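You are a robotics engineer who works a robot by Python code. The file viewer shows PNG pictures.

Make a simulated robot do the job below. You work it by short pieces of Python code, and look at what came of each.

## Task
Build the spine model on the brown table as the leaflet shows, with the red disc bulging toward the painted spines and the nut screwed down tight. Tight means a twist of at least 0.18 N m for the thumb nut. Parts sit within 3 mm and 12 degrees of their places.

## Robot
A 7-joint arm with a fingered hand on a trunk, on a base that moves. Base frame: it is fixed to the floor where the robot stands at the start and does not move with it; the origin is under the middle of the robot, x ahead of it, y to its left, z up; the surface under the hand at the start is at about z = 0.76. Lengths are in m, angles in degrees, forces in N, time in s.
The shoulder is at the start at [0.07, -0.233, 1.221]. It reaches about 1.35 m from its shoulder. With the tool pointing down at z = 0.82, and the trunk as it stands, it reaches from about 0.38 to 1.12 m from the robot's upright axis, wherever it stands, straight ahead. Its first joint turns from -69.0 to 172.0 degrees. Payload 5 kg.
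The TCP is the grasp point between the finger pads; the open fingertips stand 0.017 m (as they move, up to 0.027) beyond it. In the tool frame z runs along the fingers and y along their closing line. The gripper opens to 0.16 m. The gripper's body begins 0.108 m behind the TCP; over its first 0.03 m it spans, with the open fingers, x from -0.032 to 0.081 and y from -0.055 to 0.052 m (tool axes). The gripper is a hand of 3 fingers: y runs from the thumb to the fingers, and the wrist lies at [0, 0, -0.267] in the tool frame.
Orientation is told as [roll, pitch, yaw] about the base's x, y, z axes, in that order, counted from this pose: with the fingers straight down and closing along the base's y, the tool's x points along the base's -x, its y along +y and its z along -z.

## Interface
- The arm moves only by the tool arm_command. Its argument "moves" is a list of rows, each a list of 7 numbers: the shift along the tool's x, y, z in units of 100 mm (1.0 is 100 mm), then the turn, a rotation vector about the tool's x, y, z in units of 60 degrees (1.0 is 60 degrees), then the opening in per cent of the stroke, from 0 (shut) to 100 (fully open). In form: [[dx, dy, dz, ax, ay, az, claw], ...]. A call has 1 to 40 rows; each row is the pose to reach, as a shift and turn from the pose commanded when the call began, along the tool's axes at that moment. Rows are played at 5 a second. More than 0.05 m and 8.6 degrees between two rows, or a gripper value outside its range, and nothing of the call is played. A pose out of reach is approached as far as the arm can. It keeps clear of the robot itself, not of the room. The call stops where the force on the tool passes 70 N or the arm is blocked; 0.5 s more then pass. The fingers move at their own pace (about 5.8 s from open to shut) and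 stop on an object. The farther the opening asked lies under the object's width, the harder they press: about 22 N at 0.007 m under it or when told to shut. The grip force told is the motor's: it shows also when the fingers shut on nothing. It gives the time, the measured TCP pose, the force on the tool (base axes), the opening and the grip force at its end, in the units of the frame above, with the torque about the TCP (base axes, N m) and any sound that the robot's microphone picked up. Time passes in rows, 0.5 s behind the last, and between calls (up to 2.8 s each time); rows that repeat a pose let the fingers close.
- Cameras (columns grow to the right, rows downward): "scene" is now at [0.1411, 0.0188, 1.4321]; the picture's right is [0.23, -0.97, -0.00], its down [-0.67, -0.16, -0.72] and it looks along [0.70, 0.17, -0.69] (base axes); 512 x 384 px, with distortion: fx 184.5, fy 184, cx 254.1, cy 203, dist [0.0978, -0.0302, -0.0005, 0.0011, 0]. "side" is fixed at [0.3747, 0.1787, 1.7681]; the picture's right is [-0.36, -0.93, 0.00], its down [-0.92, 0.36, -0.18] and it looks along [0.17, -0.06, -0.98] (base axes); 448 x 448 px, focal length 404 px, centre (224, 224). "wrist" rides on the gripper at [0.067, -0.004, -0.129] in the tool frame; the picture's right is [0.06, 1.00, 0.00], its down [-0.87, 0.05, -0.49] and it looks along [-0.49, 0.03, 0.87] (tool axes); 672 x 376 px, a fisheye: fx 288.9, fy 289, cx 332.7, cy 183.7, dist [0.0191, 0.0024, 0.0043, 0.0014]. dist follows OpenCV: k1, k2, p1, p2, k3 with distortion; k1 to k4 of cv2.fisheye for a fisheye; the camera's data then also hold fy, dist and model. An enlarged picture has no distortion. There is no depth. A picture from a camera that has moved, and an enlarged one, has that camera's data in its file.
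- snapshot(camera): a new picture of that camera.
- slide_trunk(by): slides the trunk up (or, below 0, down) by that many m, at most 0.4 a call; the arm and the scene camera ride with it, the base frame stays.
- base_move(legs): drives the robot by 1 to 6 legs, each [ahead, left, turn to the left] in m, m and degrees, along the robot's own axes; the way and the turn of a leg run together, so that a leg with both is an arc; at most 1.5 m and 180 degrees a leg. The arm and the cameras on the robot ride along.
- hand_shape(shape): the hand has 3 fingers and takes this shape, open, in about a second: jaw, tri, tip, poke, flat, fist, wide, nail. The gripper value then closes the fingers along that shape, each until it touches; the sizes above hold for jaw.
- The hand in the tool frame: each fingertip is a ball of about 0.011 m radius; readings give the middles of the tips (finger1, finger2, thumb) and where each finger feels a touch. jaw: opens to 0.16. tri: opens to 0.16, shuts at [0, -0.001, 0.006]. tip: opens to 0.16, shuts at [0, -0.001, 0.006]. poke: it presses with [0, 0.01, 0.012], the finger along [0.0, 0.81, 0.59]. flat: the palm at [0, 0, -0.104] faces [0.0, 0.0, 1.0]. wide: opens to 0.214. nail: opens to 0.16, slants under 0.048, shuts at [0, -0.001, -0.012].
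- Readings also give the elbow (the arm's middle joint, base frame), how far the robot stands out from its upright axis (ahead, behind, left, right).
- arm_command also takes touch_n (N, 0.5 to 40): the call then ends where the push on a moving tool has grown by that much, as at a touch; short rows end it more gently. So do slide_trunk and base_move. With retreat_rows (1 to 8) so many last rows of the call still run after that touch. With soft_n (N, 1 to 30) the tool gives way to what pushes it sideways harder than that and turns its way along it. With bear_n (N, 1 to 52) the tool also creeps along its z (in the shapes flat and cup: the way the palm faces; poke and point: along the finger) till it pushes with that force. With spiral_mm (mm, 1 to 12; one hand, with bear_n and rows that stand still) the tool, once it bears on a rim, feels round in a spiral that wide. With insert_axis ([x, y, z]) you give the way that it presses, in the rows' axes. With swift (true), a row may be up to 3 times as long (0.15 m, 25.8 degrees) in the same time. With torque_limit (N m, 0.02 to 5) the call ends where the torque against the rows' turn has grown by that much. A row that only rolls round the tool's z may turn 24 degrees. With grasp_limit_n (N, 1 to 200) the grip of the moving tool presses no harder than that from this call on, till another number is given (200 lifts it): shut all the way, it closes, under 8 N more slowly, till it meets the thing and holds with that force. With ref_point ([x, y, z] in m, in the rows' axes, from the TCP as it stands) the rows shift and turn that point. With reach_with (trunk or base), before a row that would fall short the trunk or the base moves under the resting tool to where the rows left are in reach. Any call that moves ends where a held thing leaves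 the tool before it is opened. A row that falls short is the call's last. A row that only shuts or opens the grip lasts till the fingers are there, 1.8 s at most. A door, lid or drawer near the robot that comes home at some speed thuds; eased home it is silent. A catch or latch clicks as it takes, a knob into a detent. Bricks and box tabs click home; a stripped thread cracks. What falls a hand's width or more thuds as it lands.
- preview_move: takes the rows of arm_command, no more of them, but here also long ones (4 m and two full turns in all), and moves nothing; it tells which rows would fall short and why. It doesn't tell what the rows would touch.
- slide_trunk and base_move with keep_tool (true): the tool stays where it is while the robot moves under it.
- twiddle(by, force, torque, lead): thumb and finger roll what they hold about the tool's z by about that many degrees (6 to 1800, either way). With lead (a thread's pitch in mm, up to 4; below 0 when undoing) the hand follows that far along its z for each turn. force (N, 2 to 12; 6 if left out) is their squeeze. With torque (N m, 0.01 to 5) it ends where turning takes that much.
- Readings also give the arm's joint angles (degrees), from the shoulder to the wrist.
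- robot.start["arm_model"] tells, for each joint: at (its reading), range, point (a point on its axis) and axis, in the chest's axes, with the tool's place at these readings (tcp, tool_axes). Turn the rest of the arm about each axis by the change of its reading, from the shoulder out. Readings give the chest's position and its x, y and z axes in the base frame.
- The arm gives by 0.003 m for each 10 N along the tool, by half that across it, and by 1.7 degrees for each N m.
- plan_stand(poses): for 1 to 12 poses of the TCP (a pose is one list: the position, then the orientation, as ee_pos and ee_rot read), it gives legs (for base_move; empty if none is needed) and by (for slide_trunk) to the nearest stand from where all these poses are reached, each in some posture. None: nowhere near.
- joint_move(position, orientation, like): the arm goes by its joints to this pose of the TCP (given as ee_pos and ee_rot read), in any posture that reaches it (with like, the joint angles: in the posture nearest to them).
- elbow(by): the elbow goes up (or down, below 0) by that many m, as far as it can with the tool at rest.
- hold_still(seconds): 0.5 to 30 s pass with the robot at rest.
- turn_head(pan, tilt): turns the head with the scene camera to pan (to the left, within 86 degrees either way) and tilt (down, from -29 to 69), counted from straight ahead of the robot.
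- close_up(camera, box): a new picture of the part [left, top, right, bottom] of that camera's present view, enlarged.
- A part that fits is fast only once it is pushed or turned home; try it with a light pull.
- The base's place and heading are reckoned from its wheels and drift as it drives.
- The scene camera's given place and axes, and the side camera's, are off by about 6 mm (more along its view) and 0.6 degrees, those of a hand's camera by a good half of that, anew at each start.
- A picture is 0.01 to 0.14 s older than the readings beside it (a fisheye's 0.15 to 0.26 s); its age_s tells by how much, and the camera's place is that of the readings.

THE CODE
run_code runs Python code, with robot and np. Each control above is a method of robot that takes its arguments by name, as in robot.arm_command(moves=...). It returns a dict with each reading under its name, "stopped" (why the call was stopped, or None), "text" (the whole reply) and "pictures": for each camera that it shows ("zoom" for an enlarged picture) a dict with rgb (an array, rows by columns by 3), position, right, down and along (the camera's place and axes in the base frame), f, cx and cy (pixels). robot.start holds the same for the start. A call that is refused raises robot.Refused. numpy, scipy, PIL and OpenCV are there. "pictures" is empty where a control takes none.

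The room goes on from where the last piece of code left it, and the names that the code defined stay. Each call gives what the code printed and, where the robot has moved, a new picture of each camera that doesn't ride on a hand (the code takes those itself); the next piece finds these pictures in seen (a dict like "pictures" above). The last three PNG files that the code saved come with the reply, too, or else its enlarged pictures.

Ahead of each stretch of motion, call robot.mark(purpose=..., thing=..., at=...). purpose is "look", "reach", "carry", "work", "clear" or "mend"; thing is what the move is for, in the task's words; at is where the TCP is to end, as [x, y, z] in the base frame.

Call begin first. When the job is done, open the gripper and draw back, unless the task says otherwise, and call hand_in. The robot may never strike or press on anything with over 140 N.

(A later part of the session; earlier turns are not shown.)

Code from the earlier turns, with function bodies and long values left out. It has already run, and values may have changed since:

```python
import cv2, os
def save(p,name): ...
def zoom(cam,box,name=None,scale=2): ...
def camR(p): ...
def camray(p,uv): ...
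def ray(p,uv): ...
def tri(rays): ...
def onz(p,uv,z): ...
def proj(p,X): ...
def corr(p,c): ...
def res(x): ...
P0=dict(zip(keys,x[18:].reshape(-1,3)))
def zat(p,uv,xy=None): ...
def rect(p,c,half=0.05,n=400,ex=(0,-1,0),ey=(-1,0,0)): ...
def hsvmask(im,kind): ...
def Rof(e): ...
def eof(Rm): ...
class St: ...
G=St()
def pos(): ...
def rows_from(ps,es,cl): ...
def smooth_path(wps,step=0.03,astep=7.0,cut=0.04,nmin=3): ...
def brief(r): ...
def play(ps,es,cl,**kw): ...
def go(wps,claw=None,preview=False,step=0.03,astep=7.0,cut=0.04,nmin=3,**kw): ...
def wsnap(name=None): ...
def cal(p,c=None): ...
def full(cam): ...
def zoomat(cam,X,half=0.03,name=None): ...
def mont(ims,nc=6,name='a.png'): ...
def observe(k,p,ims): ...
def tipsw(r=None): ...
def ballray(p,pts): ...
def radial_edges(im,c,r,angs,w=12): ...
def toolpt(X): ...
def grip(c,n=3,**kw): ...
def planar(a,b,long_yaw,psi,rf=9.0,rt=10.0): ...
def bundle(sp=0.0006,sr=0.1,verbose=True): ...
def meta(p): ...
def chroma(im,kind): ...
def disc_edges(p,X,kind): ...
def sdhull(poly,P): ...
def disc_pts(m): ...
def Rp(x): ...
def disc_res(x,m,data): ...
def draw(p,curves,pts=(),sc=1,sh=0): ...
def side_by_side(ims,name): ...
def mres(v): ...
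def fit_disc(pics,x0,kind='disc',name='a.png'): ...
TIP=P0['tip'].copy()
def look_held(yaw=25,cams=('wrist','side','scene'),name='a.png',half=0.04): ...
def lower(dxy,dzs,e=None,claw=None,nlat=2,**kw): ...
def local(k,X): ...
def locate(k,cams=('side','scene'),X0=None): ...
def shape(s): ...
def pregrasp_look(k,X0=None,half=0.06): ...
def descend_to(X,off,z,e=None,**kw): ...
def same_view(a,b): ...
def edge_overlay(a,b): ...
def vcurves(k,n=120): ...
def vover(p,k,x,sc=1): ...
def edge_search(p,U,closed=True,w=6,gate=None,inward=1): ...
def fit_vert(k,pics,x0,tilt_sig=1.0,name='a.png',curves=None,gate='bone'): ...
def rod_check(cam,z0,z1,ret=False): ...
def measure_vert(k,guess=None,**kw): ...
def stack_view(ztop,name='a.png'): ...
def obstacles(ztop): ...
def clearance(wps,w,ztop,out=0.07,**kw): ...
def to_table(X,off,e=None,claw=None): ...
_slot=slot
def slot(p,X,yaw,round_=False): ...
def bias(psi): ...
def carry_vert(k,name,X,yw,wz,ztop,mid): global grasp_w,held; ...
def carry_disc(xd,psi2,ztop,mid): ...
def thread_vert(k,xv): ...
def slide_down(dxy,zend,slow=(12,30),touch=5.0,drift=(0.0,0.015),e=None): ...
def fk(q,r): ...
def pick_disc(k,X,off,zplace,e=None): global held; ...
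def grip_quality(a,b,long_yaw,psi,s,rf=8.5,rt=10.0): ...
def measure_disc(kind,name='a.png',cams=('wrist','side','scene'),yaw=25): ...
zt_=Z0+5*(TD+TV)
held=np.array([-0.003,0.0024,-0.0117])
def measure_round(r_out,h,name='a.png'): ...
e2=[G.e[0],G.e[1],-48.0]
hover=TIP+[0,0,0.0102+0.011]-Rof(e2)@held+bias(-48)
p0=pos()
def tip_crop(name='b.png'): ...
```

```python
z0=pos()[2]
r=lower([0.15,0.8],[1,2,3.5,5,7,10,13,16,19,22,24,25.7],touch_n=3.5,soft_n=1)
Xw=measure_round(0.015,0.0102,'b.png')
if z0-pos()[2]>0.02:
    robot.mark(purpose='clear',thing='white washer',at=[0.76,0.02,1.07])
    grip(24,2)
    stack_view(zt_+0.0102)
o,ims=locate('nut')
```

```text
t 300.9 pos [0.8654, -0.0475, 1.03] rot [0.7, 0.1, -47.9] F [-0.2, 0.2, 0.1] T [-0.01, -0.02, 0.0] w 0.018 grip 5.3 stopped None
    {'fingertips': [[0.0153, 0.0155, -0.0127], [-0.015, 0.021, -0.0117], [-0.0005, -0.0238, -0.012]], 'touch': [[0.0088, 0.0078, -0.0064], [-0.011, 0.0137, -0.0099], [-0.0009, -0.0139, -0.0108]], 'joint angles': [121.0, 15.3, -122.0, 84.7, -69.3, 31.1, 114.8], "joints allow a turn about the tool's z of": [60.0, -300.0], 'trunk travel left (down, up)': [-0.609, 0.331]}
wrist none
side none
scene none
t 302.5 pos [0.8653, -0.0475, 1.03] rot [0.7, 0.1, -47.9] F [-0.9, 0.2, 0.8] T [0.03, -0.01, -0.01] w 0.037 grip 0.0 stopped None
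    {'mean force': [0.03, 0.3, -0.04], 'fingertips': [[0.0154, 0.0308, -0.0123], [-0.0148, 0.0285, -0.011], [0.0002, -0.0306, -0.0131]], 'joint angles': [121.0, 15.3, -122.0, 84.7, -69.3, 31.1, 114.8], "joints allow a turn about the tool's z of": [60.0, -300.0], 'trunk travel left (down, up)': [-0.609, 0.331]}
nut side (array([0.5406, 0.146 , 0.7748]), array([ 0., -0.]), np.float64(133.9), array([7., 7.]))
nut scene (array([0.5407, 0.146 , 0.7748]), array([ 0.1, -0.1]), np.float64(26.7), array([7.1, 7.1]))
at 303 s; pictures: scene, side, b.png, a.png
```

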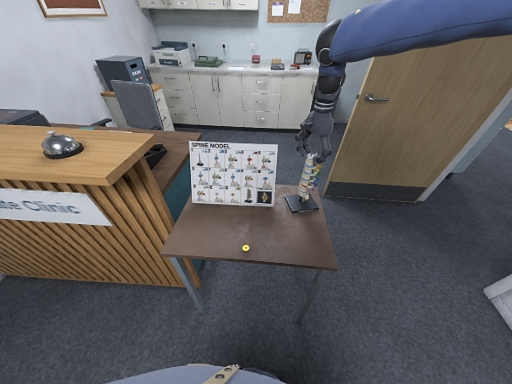

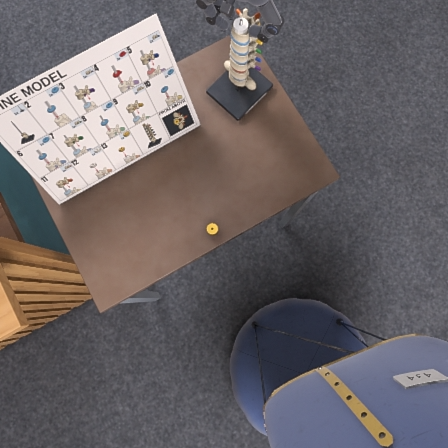

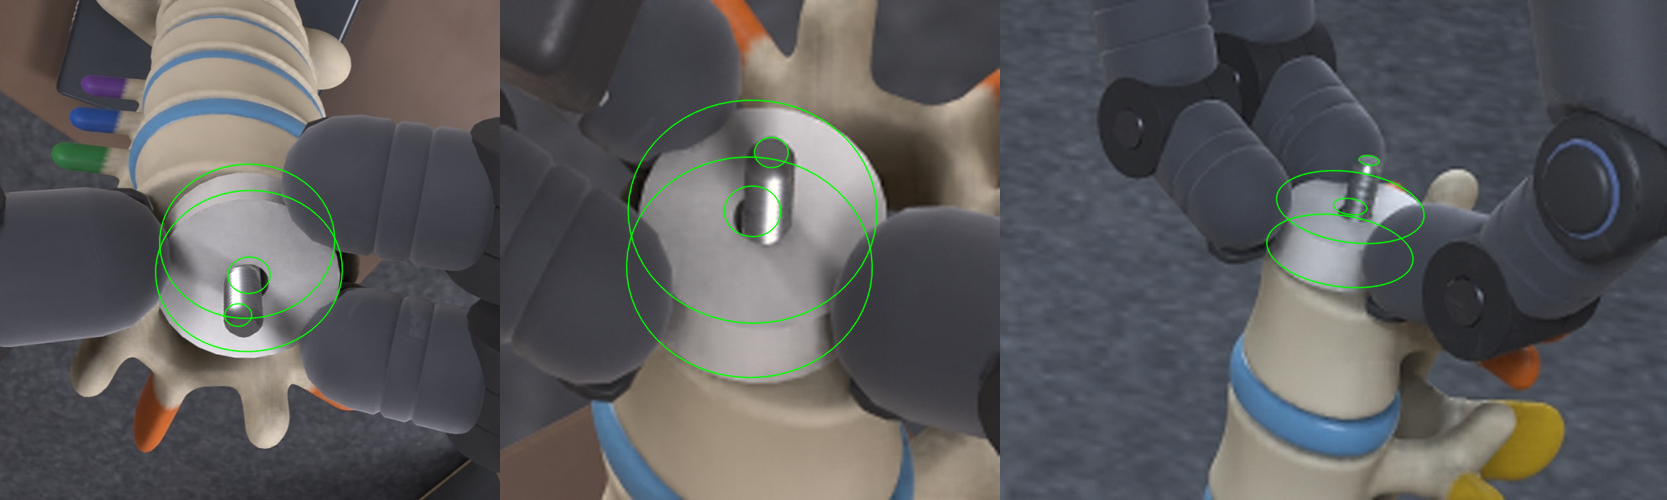

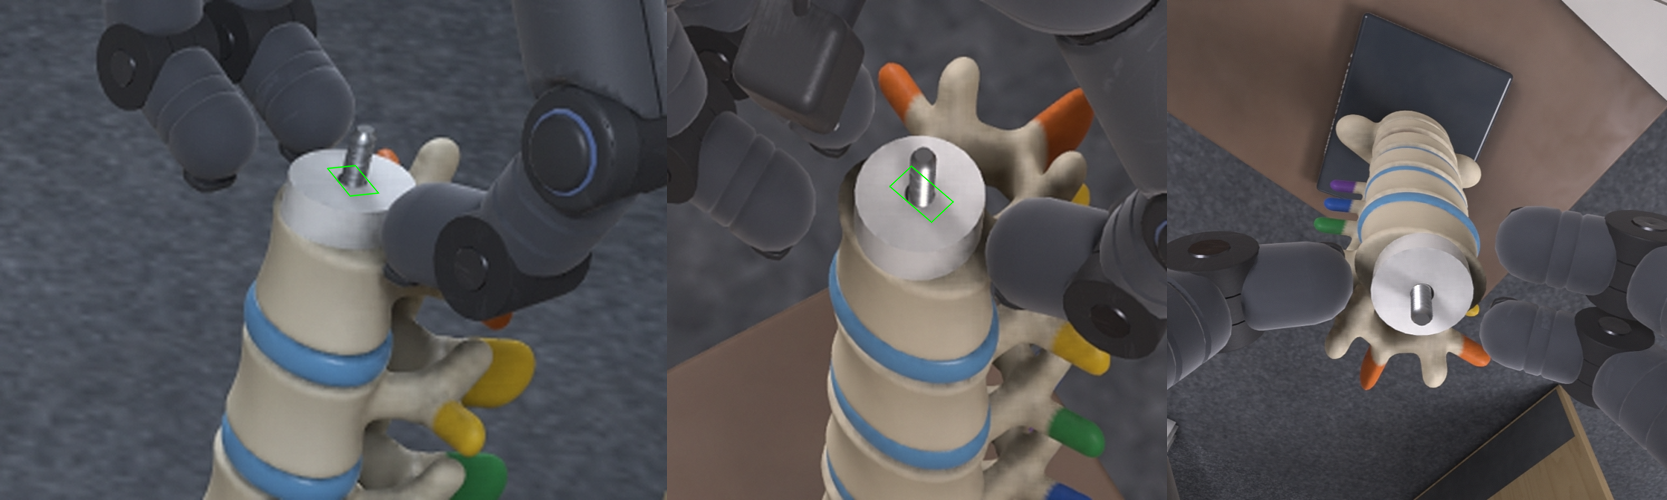

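```python
k='nut'; psi=55.0; e=[0.0,0,psi]
off=np.array([0.0,0.0028]); gp=P0[k]-Rof(e)@np.r_[off,0.0]+[-0.001,-0.002,0]; gp[2]=0.7597
p0=pos(); xt=G.Rc[:,0]
wps=[(p0+[0,0,0.045],G.e),(p0+xt*0.045+[-0.02,0,0.048],G.e+[0,0,2]),([0.74,0.04,1.04],[0.3,0,-25]),(gp+[0,0,0.10],e),(gp+[0,0,0.032],e)]
clearance(wps,0.037,zt_)
r=go(wps+[(gp,e)],preview=True)
assert 'every row' in r['text']
robot.mark(purpose='reach',thing='thumb nut',at=[float(v) for v in gp])
go(wps,23)
X,yw,wz,sz=pregrasp_look(k,half=0.05)
```

```text
rod [ 18  18  13  25  53  83 112 139 148 153 162 174 189 204 217 232 248 266 282 287 287 287]
stack [  0   9  25  26  41  67  96 123 138 146 154 164 175 187 201 216 234 252 268 273 273 273]
leaf [ 77  84  94 100 100 107 121 136 149 162 175 190 199 203 198 195 193 192 189 184 181 181]
24 every row is in reach
fingertips at the last pose, as now bent (base frame): [[0.509, 0.148, 0.771], [0.527, 0.172, 0.77], [0.567, 0.125, 0.772]]
t 307.5 pos [0.5413, 0.1432, 0.7903] rot [0.2, 0.0, 54.7] F [0.1, 0.7, -0.1] T [0.04, 0.02, 0.01] w 0.0372 grip 0.0 stopped None
    {'fingertips': [[0.0145, 0.029, -0.0115], [-0.0148, 0.0285, -0.011], [-0.0005, -0.0302, -0.0125]], 'joint angles': [112.9, -1.4, -123.4, 116.6, -50.2, 6.6, 58.8], "joints allow a turn about the tool's z of": [120.0, -210.0], 'trunk travel left (down, up)': [-0.609, 0.331]}
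wrist sees [0.5398 0.145  0.7748] [-0.8 -1.1  0. ] 163.6 [6.8 6.7] tool [-0.0006  0.0022  0.0155]
at 308 s; pictures: scene, side, a.png
```

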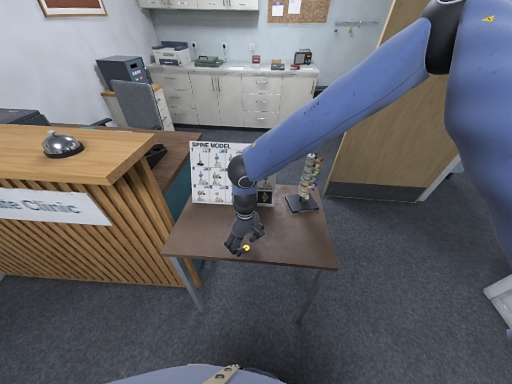

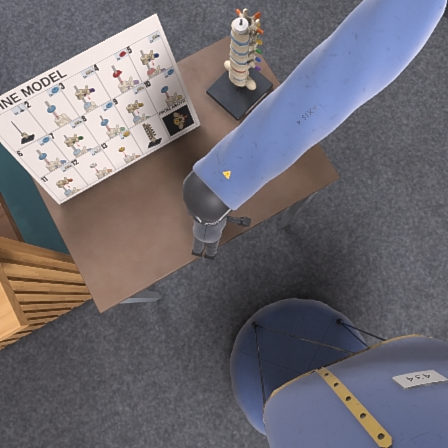

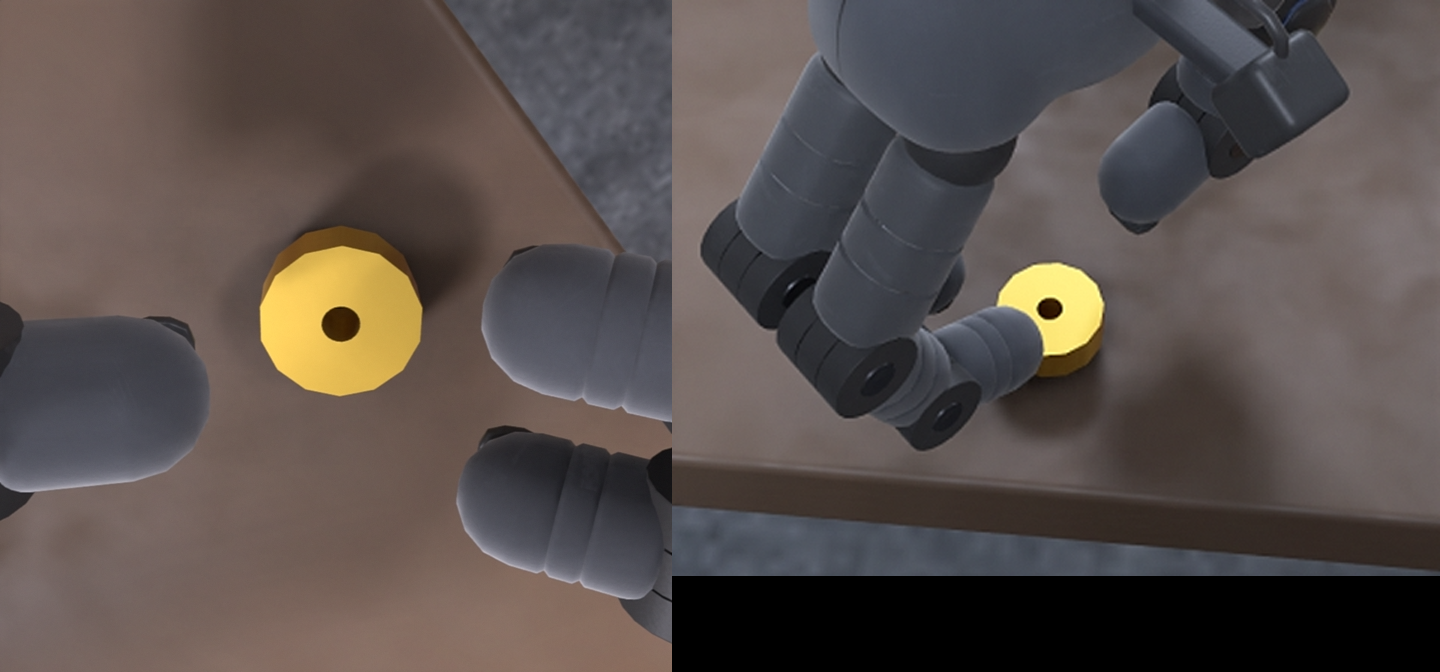

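```python
r=to_table(X,np.array([0.0005,0.003]))
assert pos()[2]<0.7635
grip(0,3,grasp_limit_n=8)
X,yw,wg,sz=pregrasp_look(k,half=0.04)
```

```text
t 310.3 pos [0.5431, 0.1443, 0.7591] rot [0.3, -0.1, 54.7] F [0.2, 0.7, 0.6] T [0.04, -0.03, 0.01] w 0.0374 grip 0.1 stopped stopped in row 12: the force on the tool changed by as much as was asked; the commanded pose now lies on the row's line, as far along as the tool got
    {'fingertips': [[0.0145, 0.029, -0.0115], [-0.0146, 0.0289, -0.0123], [-0.0005, -0.0302, -0.0125]], 'touch': [None, [-0.0136, 0.0234, -0.0015], None], 'joint angles': [110.6, -2.5, -125.4, 115.3, -49.0, 4.5, 58.2], "joints allow a turn about the tool's z of": [120.0, -190.0], 'trunk travel left (down, up)': [-0.609, 0.331], 'stopped in row 12': "the force on the tool changed by as much as was asked; the commanded pose now lies on the row's line, as far along as the tool got"}
t 312.1 pos [0.5431, 0.1442, 0.7589] rot [0.2, -0.1, 54.7] F [0.1, -0.2, -0.7] T [0.0, 0.01, -0.03] w 0.0165 grip 8.0 stopped None
    {'mean force': [-0.04, -0.18, 0.51], 'fingertips': [[0.0153, 0.0186, -0.0117], [-0.0147, 0.0168, -0.0123], [0.0001, -0.0221, -0.0142]], 'touch': [[0.0116, 0.0116, -0.0118], [-0.0098, 0.0101, -0.0125], [-0.0008, -0.0124, -0.0136]], 'joint angles': [110.6, -2.5, -125.4, 115.3, -49.1, 4.5, 58.2], "joints allow a turn about the tool's z of": [120.0, -190.0], 'trunk travel left (down, up)': [-0.609, 0.331]}
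wrist sees [0.5384 0.1437 0.7748] [-2.2 -2.4  0. ] 171.7 [6.7 6.7] tool [ 0.0031  0.0036 -0.0159]
at 312 s; pictures: scene, side, a.png
```

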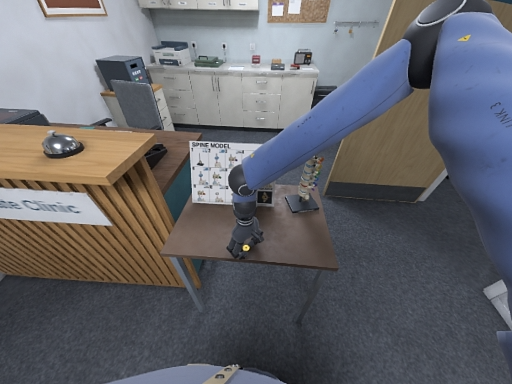

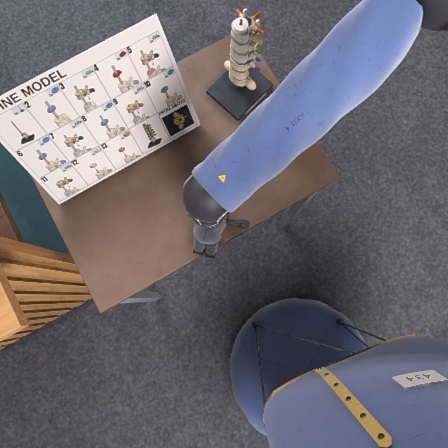

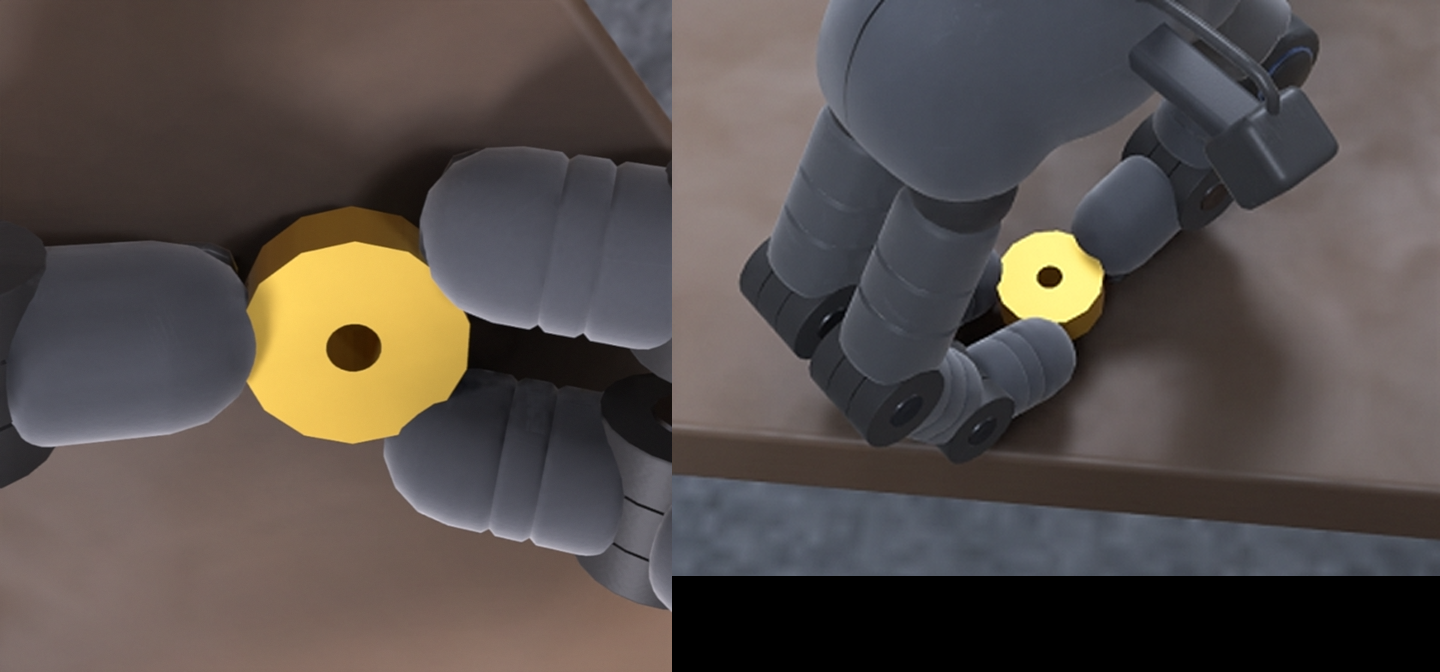

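```python
print(X,held,G.e,G.claw,pos())
print(G.last['text'])
```

```text
[0.5384 0.1437 0.7748] [-0.003   0.0024 -0.0117] [ 0.  0. 55.] 0 [0.5431 0.1442 0.7589]
time: 312.1
ee_pos: [0.5431, 0.1442, 0.7589]
ee_rot: [0.2, -0.1, 54.7]
wrist_force: [0.1, -0.2, -0.7]
mean force: [-0.04, -0.18, 0.51]
ft_torque: [0.0, 0.01, -0.03]
width: 0.0165
grip_force: 8.0
shape: nail
fingertips: [[0.0153, 0.0186, -0.0117], [-0.0147, 0.0168, -0.0123], [0.0001, -0.0221, -0.0142]]
touch: [[0.0116, 0.0116, -0.0118], [-0.0098, 0.0101, -0.0125], [-0.0008, -0.0124, -0.0136]]
joint angles: [110.6, -2.5, -125.4, 115.3, -49.1, 4.5, 58.2]
elbow: [0.6024, -0.1799, 1.3949]
joints allow a turn about the tool's z of: [120.0, -190.0]
trunk travel left (down, up): [-0.609, 0.331]
robot x, y, heading: [-0.0002, 0.0009, -0.1]
stands out: [0.696, 0.28, 0.28, 0.312]
chest position: [0.0056, -0.0012, 1.2201]
chest axes: [[1.0, 0.0, -0.0045], [0.0, 1.0, 0.0011], [0.0045, -0.0011, 1.0]]
head pan, tilt: [13.5, 43.4]
at 312 s; pictures: none, as the robot has not moved
```

```python
held=np.array([0.0015,0.0016,-0.0155])
e2=np.array([0,0,165.]); h=0.0145
hover=TIP+[0,0,h+0.011]-Rof(e2)@held+bias(165)
p0=pos()
wps=[(p0+[0,0,0.05],G.e),(np.array([0.74,0.03,hover[2]+0.02]),np.array([0,0,140.])),(hover,e2)]
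print(hover)
clearance(wps,0.02,1.041)
r=go(wps,0,preview=True)
ps,es=smooth_path(wps,0.03,7.0,0.04,3); print(np.round(np.c_[ps,es],3))
```

```text
[ 0.8648 -0.0474  1.0631]
rod [295 295 287 270 251 234 218 204 188 173 156 145 142 144 119  89  59  29   4   7   9]
stack [281 281 273 256 237 220 204 189 175 159 146 140 140 129 105  76  46  16   6   0   0]
leaf [185 185 178 167 160 156 155 154 154 152 151 151 152 153 150 138 123 110 101  98  97]
21 every row is in reach
fingertips at the last pose, as now bent (base frame): [[0.874, -0.07, 1.074], [0.845, -0.061, 1.074], [0.87, -0.027, 1.076]]
[[  0.543   0.144   0.769   0.      0.     55.   ]
 [  0.543   0.144   0.788   0.      0.     55.068]
 [  0.551   0.14    0.816   0.      0.     58.35 ]
 [  0.565   0.131   0.839   0.      0.     64.475]
 [  0.581   0.122   0.861   0.      0.     71.264]
 [  0.597   0.113   0.883   0.      0.     78.053]
 [  0.612   0.104   0.905   0.      0.     84.842]
 [  0.628   0.095   0.927   0.      0.     91.631]
 [  0.644   0.086   0.949   0.      0.     98.42 ]
 [  0.659   0.077   0.971   0.      0.    105.21 ]
 [  0.675   0.068   0.993   0.      0.    111.999]
 [  0.691   0.058   1.015   0.      0.    118.788]
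 [  0.707   0.049   1.037   0.      0.    125.577]
 [  0.723   0.04    1.058   0.      0.    132.366]
 [  0.742   0.028   1.074   0.      0.    139.156]
 [  0.767   0.013   1.078   0.      0.    145.291]
 [  0.791  -0.002   1.075   0.      0.    150.272]
 [  0.816  -0.017   1.071   0.      0.    155.181]
 [  0.84   -0.032   1.067   0.      0.    160.091]
 [  0.857  -0.042   1.064   0.      0.    163.364]
 [  0.865  -0.047   1.063   0.      0.    165.   ]]
at 312 s; pictures: scene, side
```

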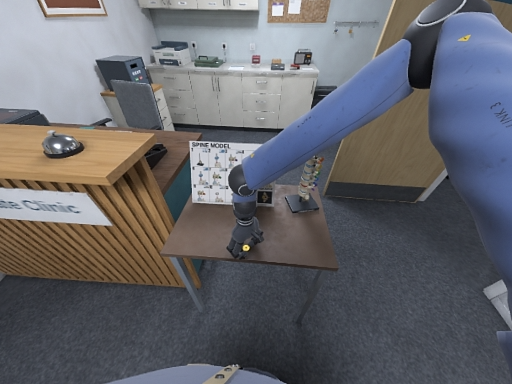

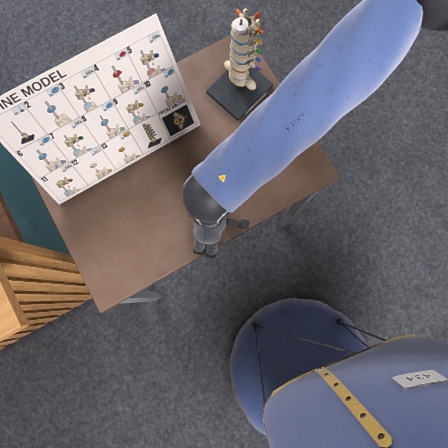

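```python
wps=[(p0+[0,0,0.05],G.e),(np.array([0.76,0.02,hover[2]+0.035]),np.array([0,0,145.])),(hover,e2)]
robot.mark(purpose='carry',thing='thumb nut',at=[float(v) for v in hover-[0,0,0.011]])
r=go(wps,0)
Xn=measure_round(0.014,0.010)
```

```text
t 316.9 pos [0.8647, -0.0472, 1.0629] rot [0.0, -0.2, 164.7] F [-0.2, -0.1, -0.6] T [-0.01, 0.01, 0.02] w 0.0156 grip 8.4 stopped None
    {'fingertips': [[0.0153, 0.0186, -0.0117], [-0.0145, 0.0158, -0.0118], [0.001, -0.0218, -0.0133]], 'touch': [[0.0109, 0.0109, -0.0124], [-0.0099, 0.0102, -0.0118], [-0.0011, -0.0126, -0.0131]], 'joint angles': [125.9, 12.7, -127.5, 84.1, -65.3, 37.4, -96.8], "joints allow a turn about the tool's z of": [270.0, -80.0], 'trunk travel left (down, up)': [-0.609, 0.331]}
wrist [-0.45  0.62 25.26] [6.7 6.6]
side [-3.54  3.46 25.26] [6.8 6.8]
scene [-6.04  3.51 25.26] [6.8 6.6]
hole top - tip [-2.39  3.06 23.55] [0.14, 0.14]
at 317 s; pictures: scene, side, a.png
```

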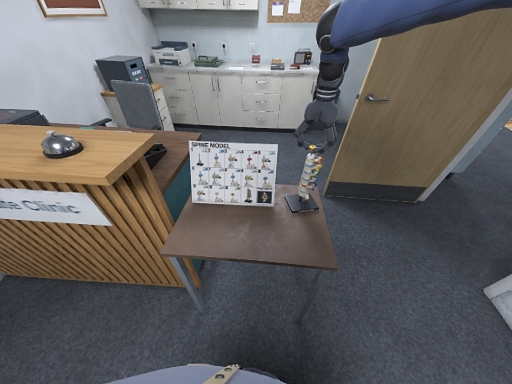

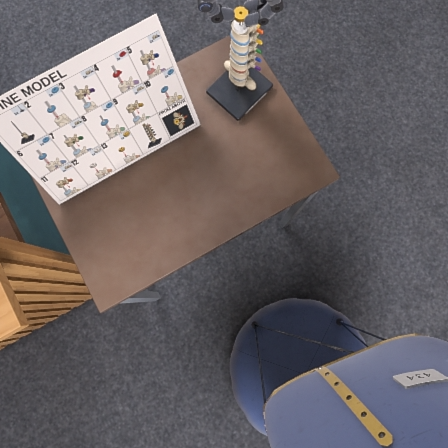

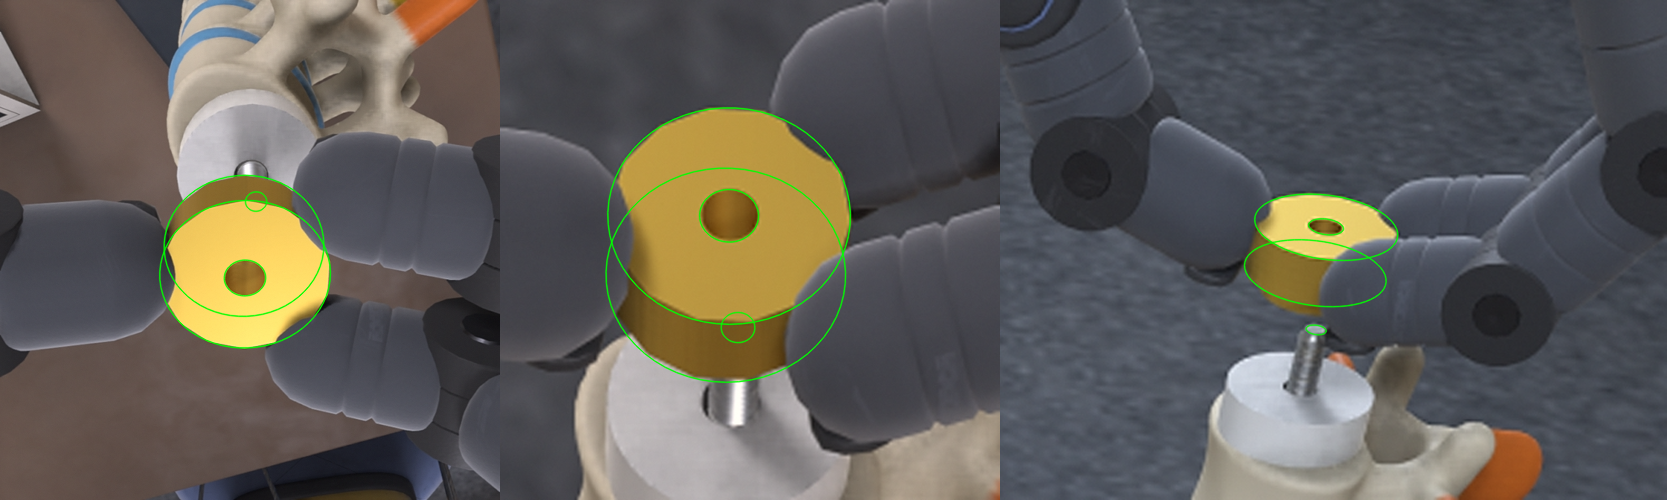

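```python
r=lower([2.4,-3.0],[2,4,6])
Xn=measure_round(0.014,0.010)
```

```text
t 317.8 pos [0.8672, -0.0517, 1.0562] rot [0.0, -0.2, 164.6] F [1.2, 0.3, -0.6] T [-0.01, -0.01, -0.02] w 0.0156 grip 8.2 stopped None
    {'fingertips': [[0.0153, 0.0186, -0.0117], [-0.0145, 0.0158, -0.0118], [0.001, -0.0218, -0.0133]], 'touch': [[0.0107, 0.0113, -0.0115], [-0.0104, 0.01, -0.0116], [-0.0014, -0.0121, -0.0131]], 'joint angles': [125.6, 13.0, -127.8, 84.1, -65.1, 37.0, -97.0], "joints allow a turn about the tool's z of": [270.0, -80.0], 'trunk travel left (down, up)': [-0.609, 0.331]}
wrist [ 1.99 -6.13 18.56] [6.7 6.6]
side [-0.61 -1.15 18.56] [6.8 6.8]
scene [-3.26 -1.28 18.56] [6.8 6.6]
hole top - tip [ 0.74 -1.71 16.62] [0.06, 0.06]
at 318 s; pictures: scene, side, a.png
```

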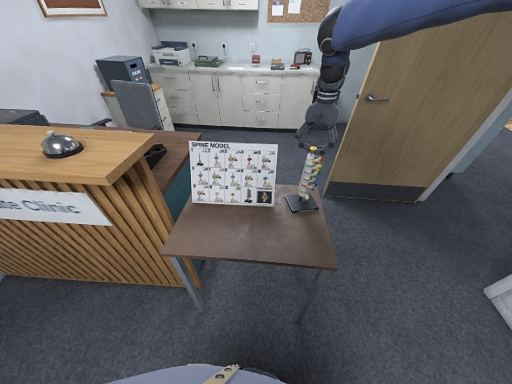

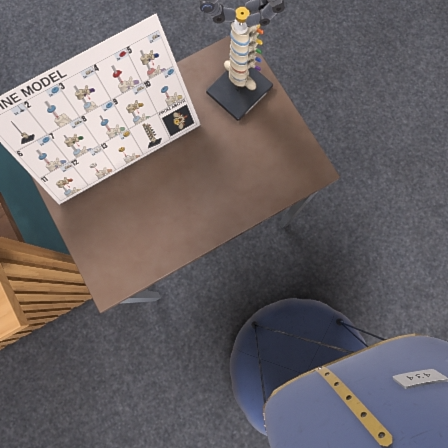

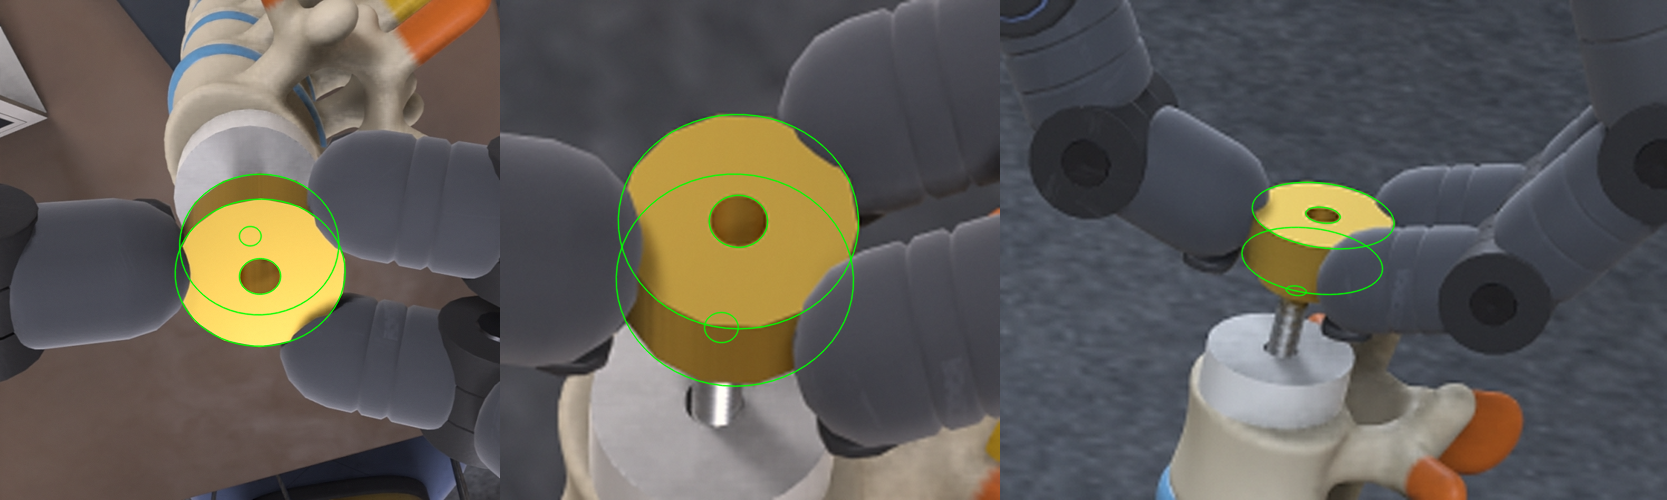

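```python
r=lower([-0.6,1.3],[0.5,1.2,2.5,3.5,4.5,5.5],touch_n=2.5)
Xn=measure_round(0.014,0.010)
```

```text
t 319.3 pos [0.8663, -0.0498, 1.0525] rot [0.0, -0.2, 164.6] F [0.7, 0.4, 0.8] T [-0.02, 0.04, -0.01] w 0.0156 grip 8.0 stopped None
    {'fingertips': [[0.0153, 0.0186, -0.0117], [-0.0145, 0.0158, -0.0118], [0.001, -0.0218, -0.0133]], 'touch': [[0.0111, 0.0113, -0.0124], [-0.0097, 0.0106, -0.011], [-0.0008, -0.0132, -0.013]], 'joint angles': [125.3, 13.1, -127.7, 84.4, -64.9, 36.5, -96.6], "joints allow a turn about the tool's z of": [270.0, -80.0], 'trunk travel left (down, up)': [-0.609, 0.331]}
wrist [ 2.07 -3.96 14.86] [6.6 6.6]
side [-2.16 -0.09 14.86] [6.9 6.7]
scene [-4.33 -0.18 14.86] [6.9 6.7]
hole top - tip [-1.07 -0.54 13.26] [0.06, 0.06]
at 319 s; pictures: scene, side, a.png
```

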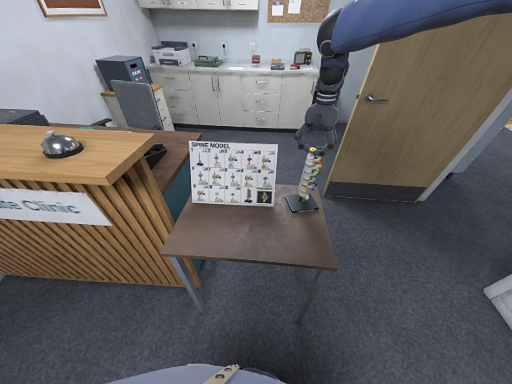

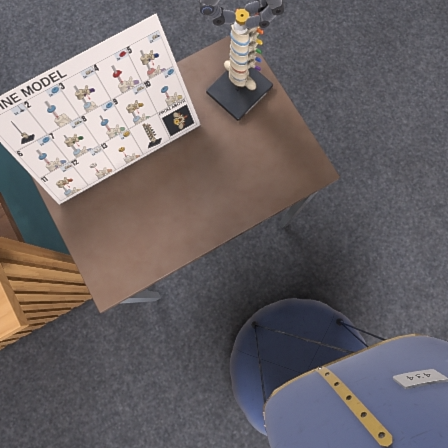

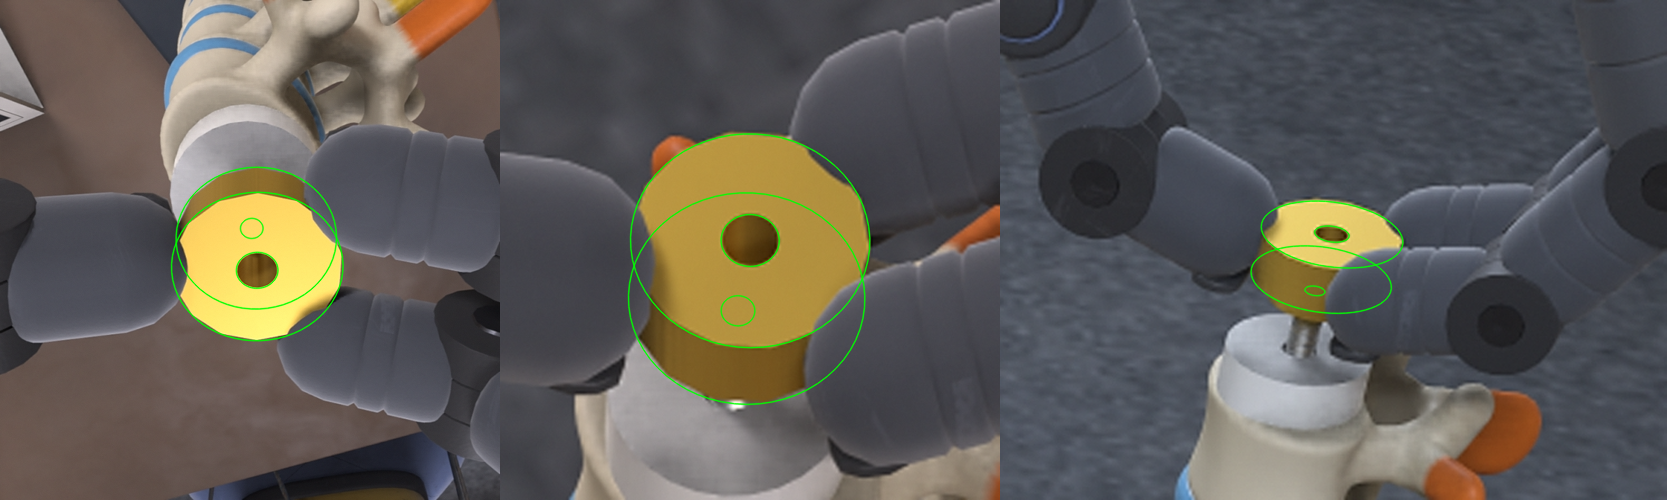

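```python
r=lower([0.8,0.4],[0,0,0,0,0],bear_n=3)
print(r['text'])
Xn=measure_round(0.014,0.010)
```

```text
t 320.6 pos [0.8663, -0.0504, 1.0483] rot [0.0, -0.2, 164.6] F [-0.1, 0.8, -0.4] T [-0.02, -0.01, 0.0] w 0.0155 grip 8.2 stopped None
    {'mean force': [-0.05, 0.25, -0.95], 'fingertips': [[0.0153, 0.0186, -0.0117], [-0.0145, 0.0158, -0.0118], [0.001, -0.0218, -0.0133]], 'touch': [[0.0112, 0.0099, -0.0122], [-0.0105, 0.0103, -0.0117], [-0.0009, -0.0129, -0.013]], 'joint angles': [125.1, 13.1, -127.7, 84.3, -64.8, 36.3, -96.6], "joints allow a turn about the tool's z of": [270.0, -80.0], 'trunk travel left (down, up)': [-0.609, 0.331]}
time: 320.6
ee_pos: [0.8663, -0.0504, 1.0483]
ee_rot: [0.0, -0.2, 164.6]
wrist_force: [-0.1, 0.8, -0.4]
mean force: [-0.05, 0.25, -0.95]
ft_torque: [-0.02, -0.01, 0.0]
width: 0.0155
grip_force: 8.2
shape: nail
fingertips: [[0.0153, 0.0186, -0.0117], [-0.0145, 0.0158, -0.0118], [0.001, -0.0218, -0.0133]]
touch: [[0.0112, 0.0099, -0.0122], [-0.0105, 0.0103, -0.0117], [-0.0009, -0.0129, -0.013]]
joint angles: [125.1, 13.1, -127.7, 84.3, -64.8, 36.3, -96.6]
elbow: [0.5384, -0.333, 1.5178]
joints allow a turn about the tool's z of: [270.0, -80.0]
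trunk travel left (down, up): [-0.609, 0.331]
robot x, y, heading: [-0.0002, 0.0009, -0.1]
stands out: [0.957, 0.28, 0.28, 0.432]
chest position: [0.0061, -0.003, 1.2185]
chest axes: [[1.0, 0.0, -0.0052], [0.0, 1.0, 0.0023], [0.0052, -0.0023, 1.0]]
head pan, tilt: [13.5, 43.4]
wrist [ 1.9  -3.44 10.66] [6.7 6.7]
side [-0.73 -0.12 10.66] [6.8 6.8]
scene [-2.7  -0.47 10.66] [6.8 6.7]
hole top - tip [ 0.4  -0.69  9.07] [0.07, 0.07]
at 321 s; pictures: scene, side, a.png
```

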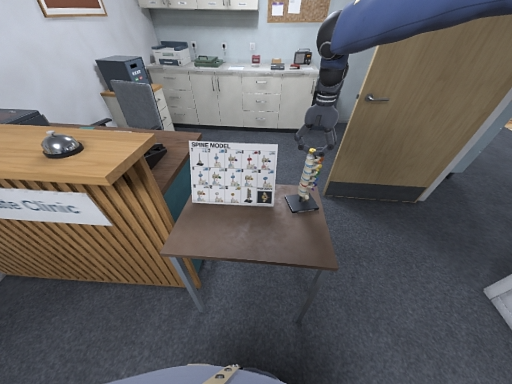

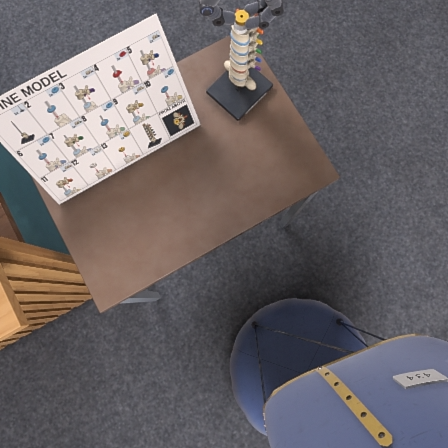

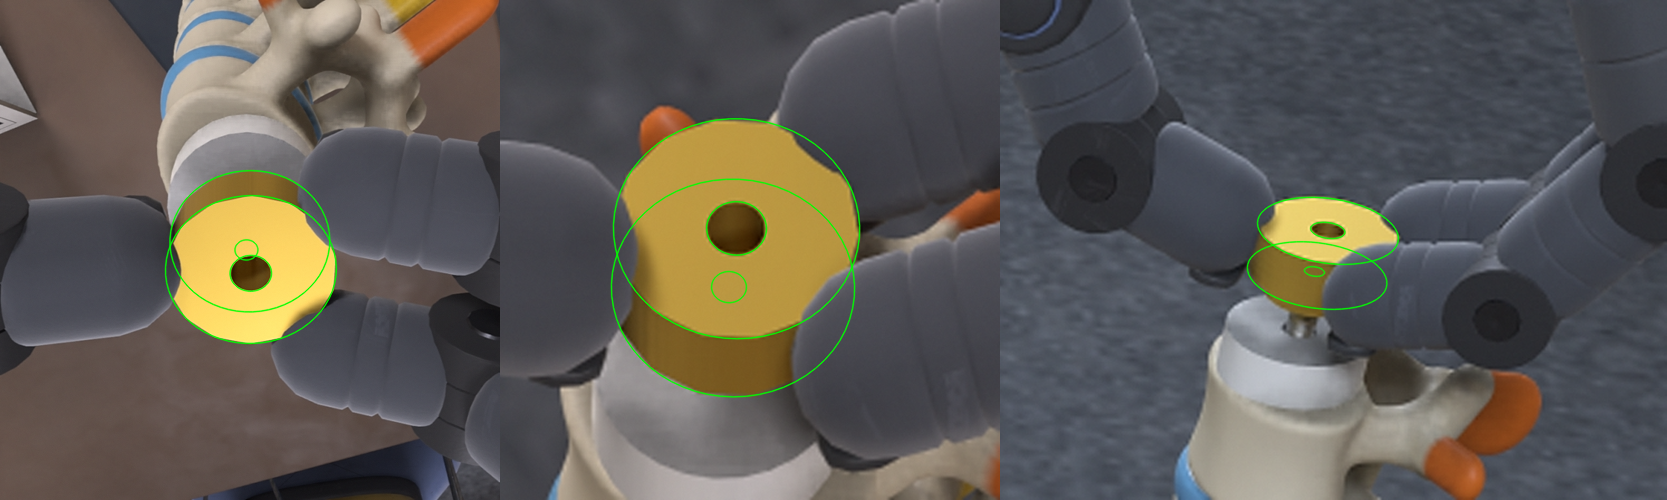

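```python
r=lower([-0.2,0.4],[0,0,0,0,0],bear_n=3)
Xn=measure_round(0.014,0.010)
```

```text
t 321.9 pos [0.8665, -0.0496, 1.0427] rot [0.0, -0.1, 164.6] F [1.0, -1.0, 0.9] T [0.03, 0.03, 0.0] w 0.0155 grip 8.0 stopped None
    {'mean force': [0.63, 0.11, -0.55], 'fingertips': [[0.0153, 0.0186, -0.0117], [-0.0145, 0.0158, -0.0118], [0.001, -0.0218, -0.0133]], 'touch': [[0.0111, 0.0115, -0.0119], [-0.0091, 0.0086, -0.0121], [-0.0011, -0.0134, -0.0134]], 'joint angles': [124.7, 13.1, -127.7, 84.5, -64.6, 35.9, -96.3], "joints allow a turn about the tool's z of": [270.0, -80.0], 'trunk travel left (down, up)': [-0.609, 0.331]}
wrist [ 0.71 -1.85  5.06] [6.6 6.6]
side [-0.55  0.28  5.06] [6.9 6.8]
scene [-1.61  0.08  5.06] [6.9 6.8]
hole top - tip [ 0.06 -0.04  4.19] [0.04, 0.04]
at 322 s; pictures: scene, side, a.png
```

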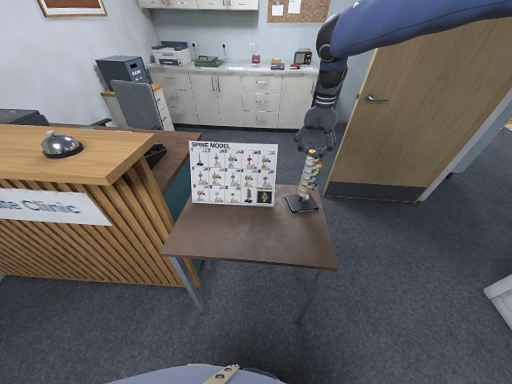

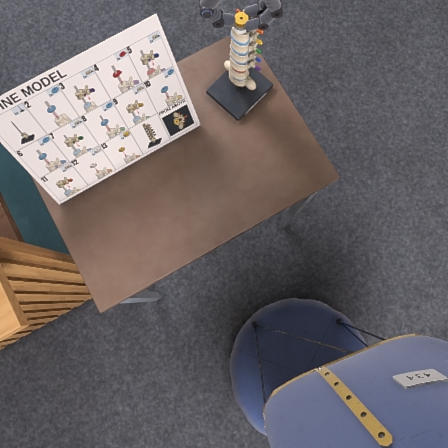

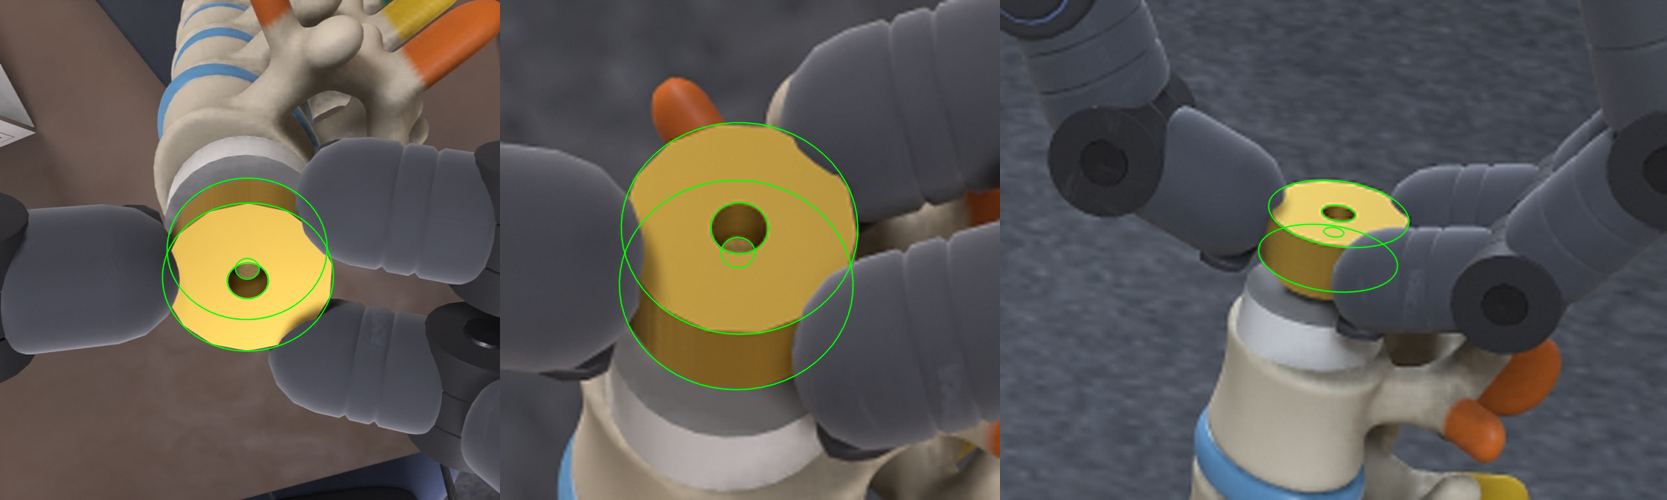

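```python
def turn(deg,step=20.,claw=None,ref=(0.0013,0.0012,0.),dz=0.,**kw):
    n=int(np.ceil(abs(deg)/step)); c=G.claw if claw is None else claw; j0=G.last['joint angles'][6]
    rows=[[0,0,dz*10*(i+1)/n,0,0,deg*(i+1)/n/60,c] for i in range(n)]
    r=robot.arm_command(moves=rows,ref_point=list(ref),**kw); G.last=r; G.claw=c
    e=np.array(r['ee_rot'],float); est=G.e[2]-(r['joint angles'][6]-j0); e[2]+=360*np.round((est-e[2])/360); G.e=e; G.Rc=Rof(e); brief(r); return r
robot.mark(purpose='work',thing='thumb nut',at=[0.8663,-0.0483,1.042])
r=turn(120,step=15,bear_n=2.5,soft_n=2,torque_limit=0.15)
print(r['text'])
Xn=measure_round(0.014,0.010)
```

```text
t 324.0 pos [0.8681, -0.0512, 1.0424] rot [0.0, -0.3, 44.7] F [0.2, 0.2, 1.8] T [0.01, -0.04, 0.0] w 0.0156 grip 8.4 stopped None
    {'fingertips': [[0.0153, 0.0186, -0.0117], [-0.0145, 0.0158, -0.0118], [0.001, -0.0218, -0.0133]], 'touch': [[0.01, 0.0109, -0.0119], [-0.0094, 0.0095, -0.0117], [0.0006, -0.0113, -0.013]], 'joint angles': [114.4, 17.6, -109.1, 80.8, -82.4, 24.2, 16.3], "joints allow a turn about the tool's z of": [150.0, -200.0], 'trunk travel left (down, up)': [-0.609, 0.331]}
time: 324.0
ee_pos: [0.8681, -0.0512, 1.0424]
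ee_rot: [0.0, -0.3, 44.7]
wrist_force: [0.2, 0.2, 1.8]
ft_torque: [0.01, -0.04, 0.0]
width: 0.0156
grip_force: 8.4
shape: nail
fingertips: [[0.0153, 0.0186, -0.0117], [-0.0145, 0.0158, -0.0118], [0.001, -0.0218, -0.0133]]
touch: [[0.01, 0.0109, -0.0119], [-0.0094, 0.0095, -0.0117], [0.0006, -0.0113, -0.013]]
joint angles: [114.4, 17.6, -109.1, 80.8, -82.4, 24.2, 16.3]
elbow: [0.5724, -0.3663, 1.4321]
joints allow a turn about the tool's z of: [150.0, -200.0]
trunk travel left (down, up): [-0.609, 0.331]
robot x, y, heading: [-0.0002, 0.0009, -0.1]
stands out: [0.941, 0.28, 0.28, 0.468]
chest position: [0.0059, -0.0032, 1.2185]
chest axes: [[1.0, 0.0, -0.0051], [0.0, 1.0, 0.0025], [0.0051, -0.0025, 1.0]]
head pan, tilt: [13.5, 43.4]
wrist [-0.41 -1.32  4.76] [6.8 6.7]
side none
scene [-1.64  0.2   4.76] [6.8 6.7]
at 324 s; pictures: scene, side, a.png
```

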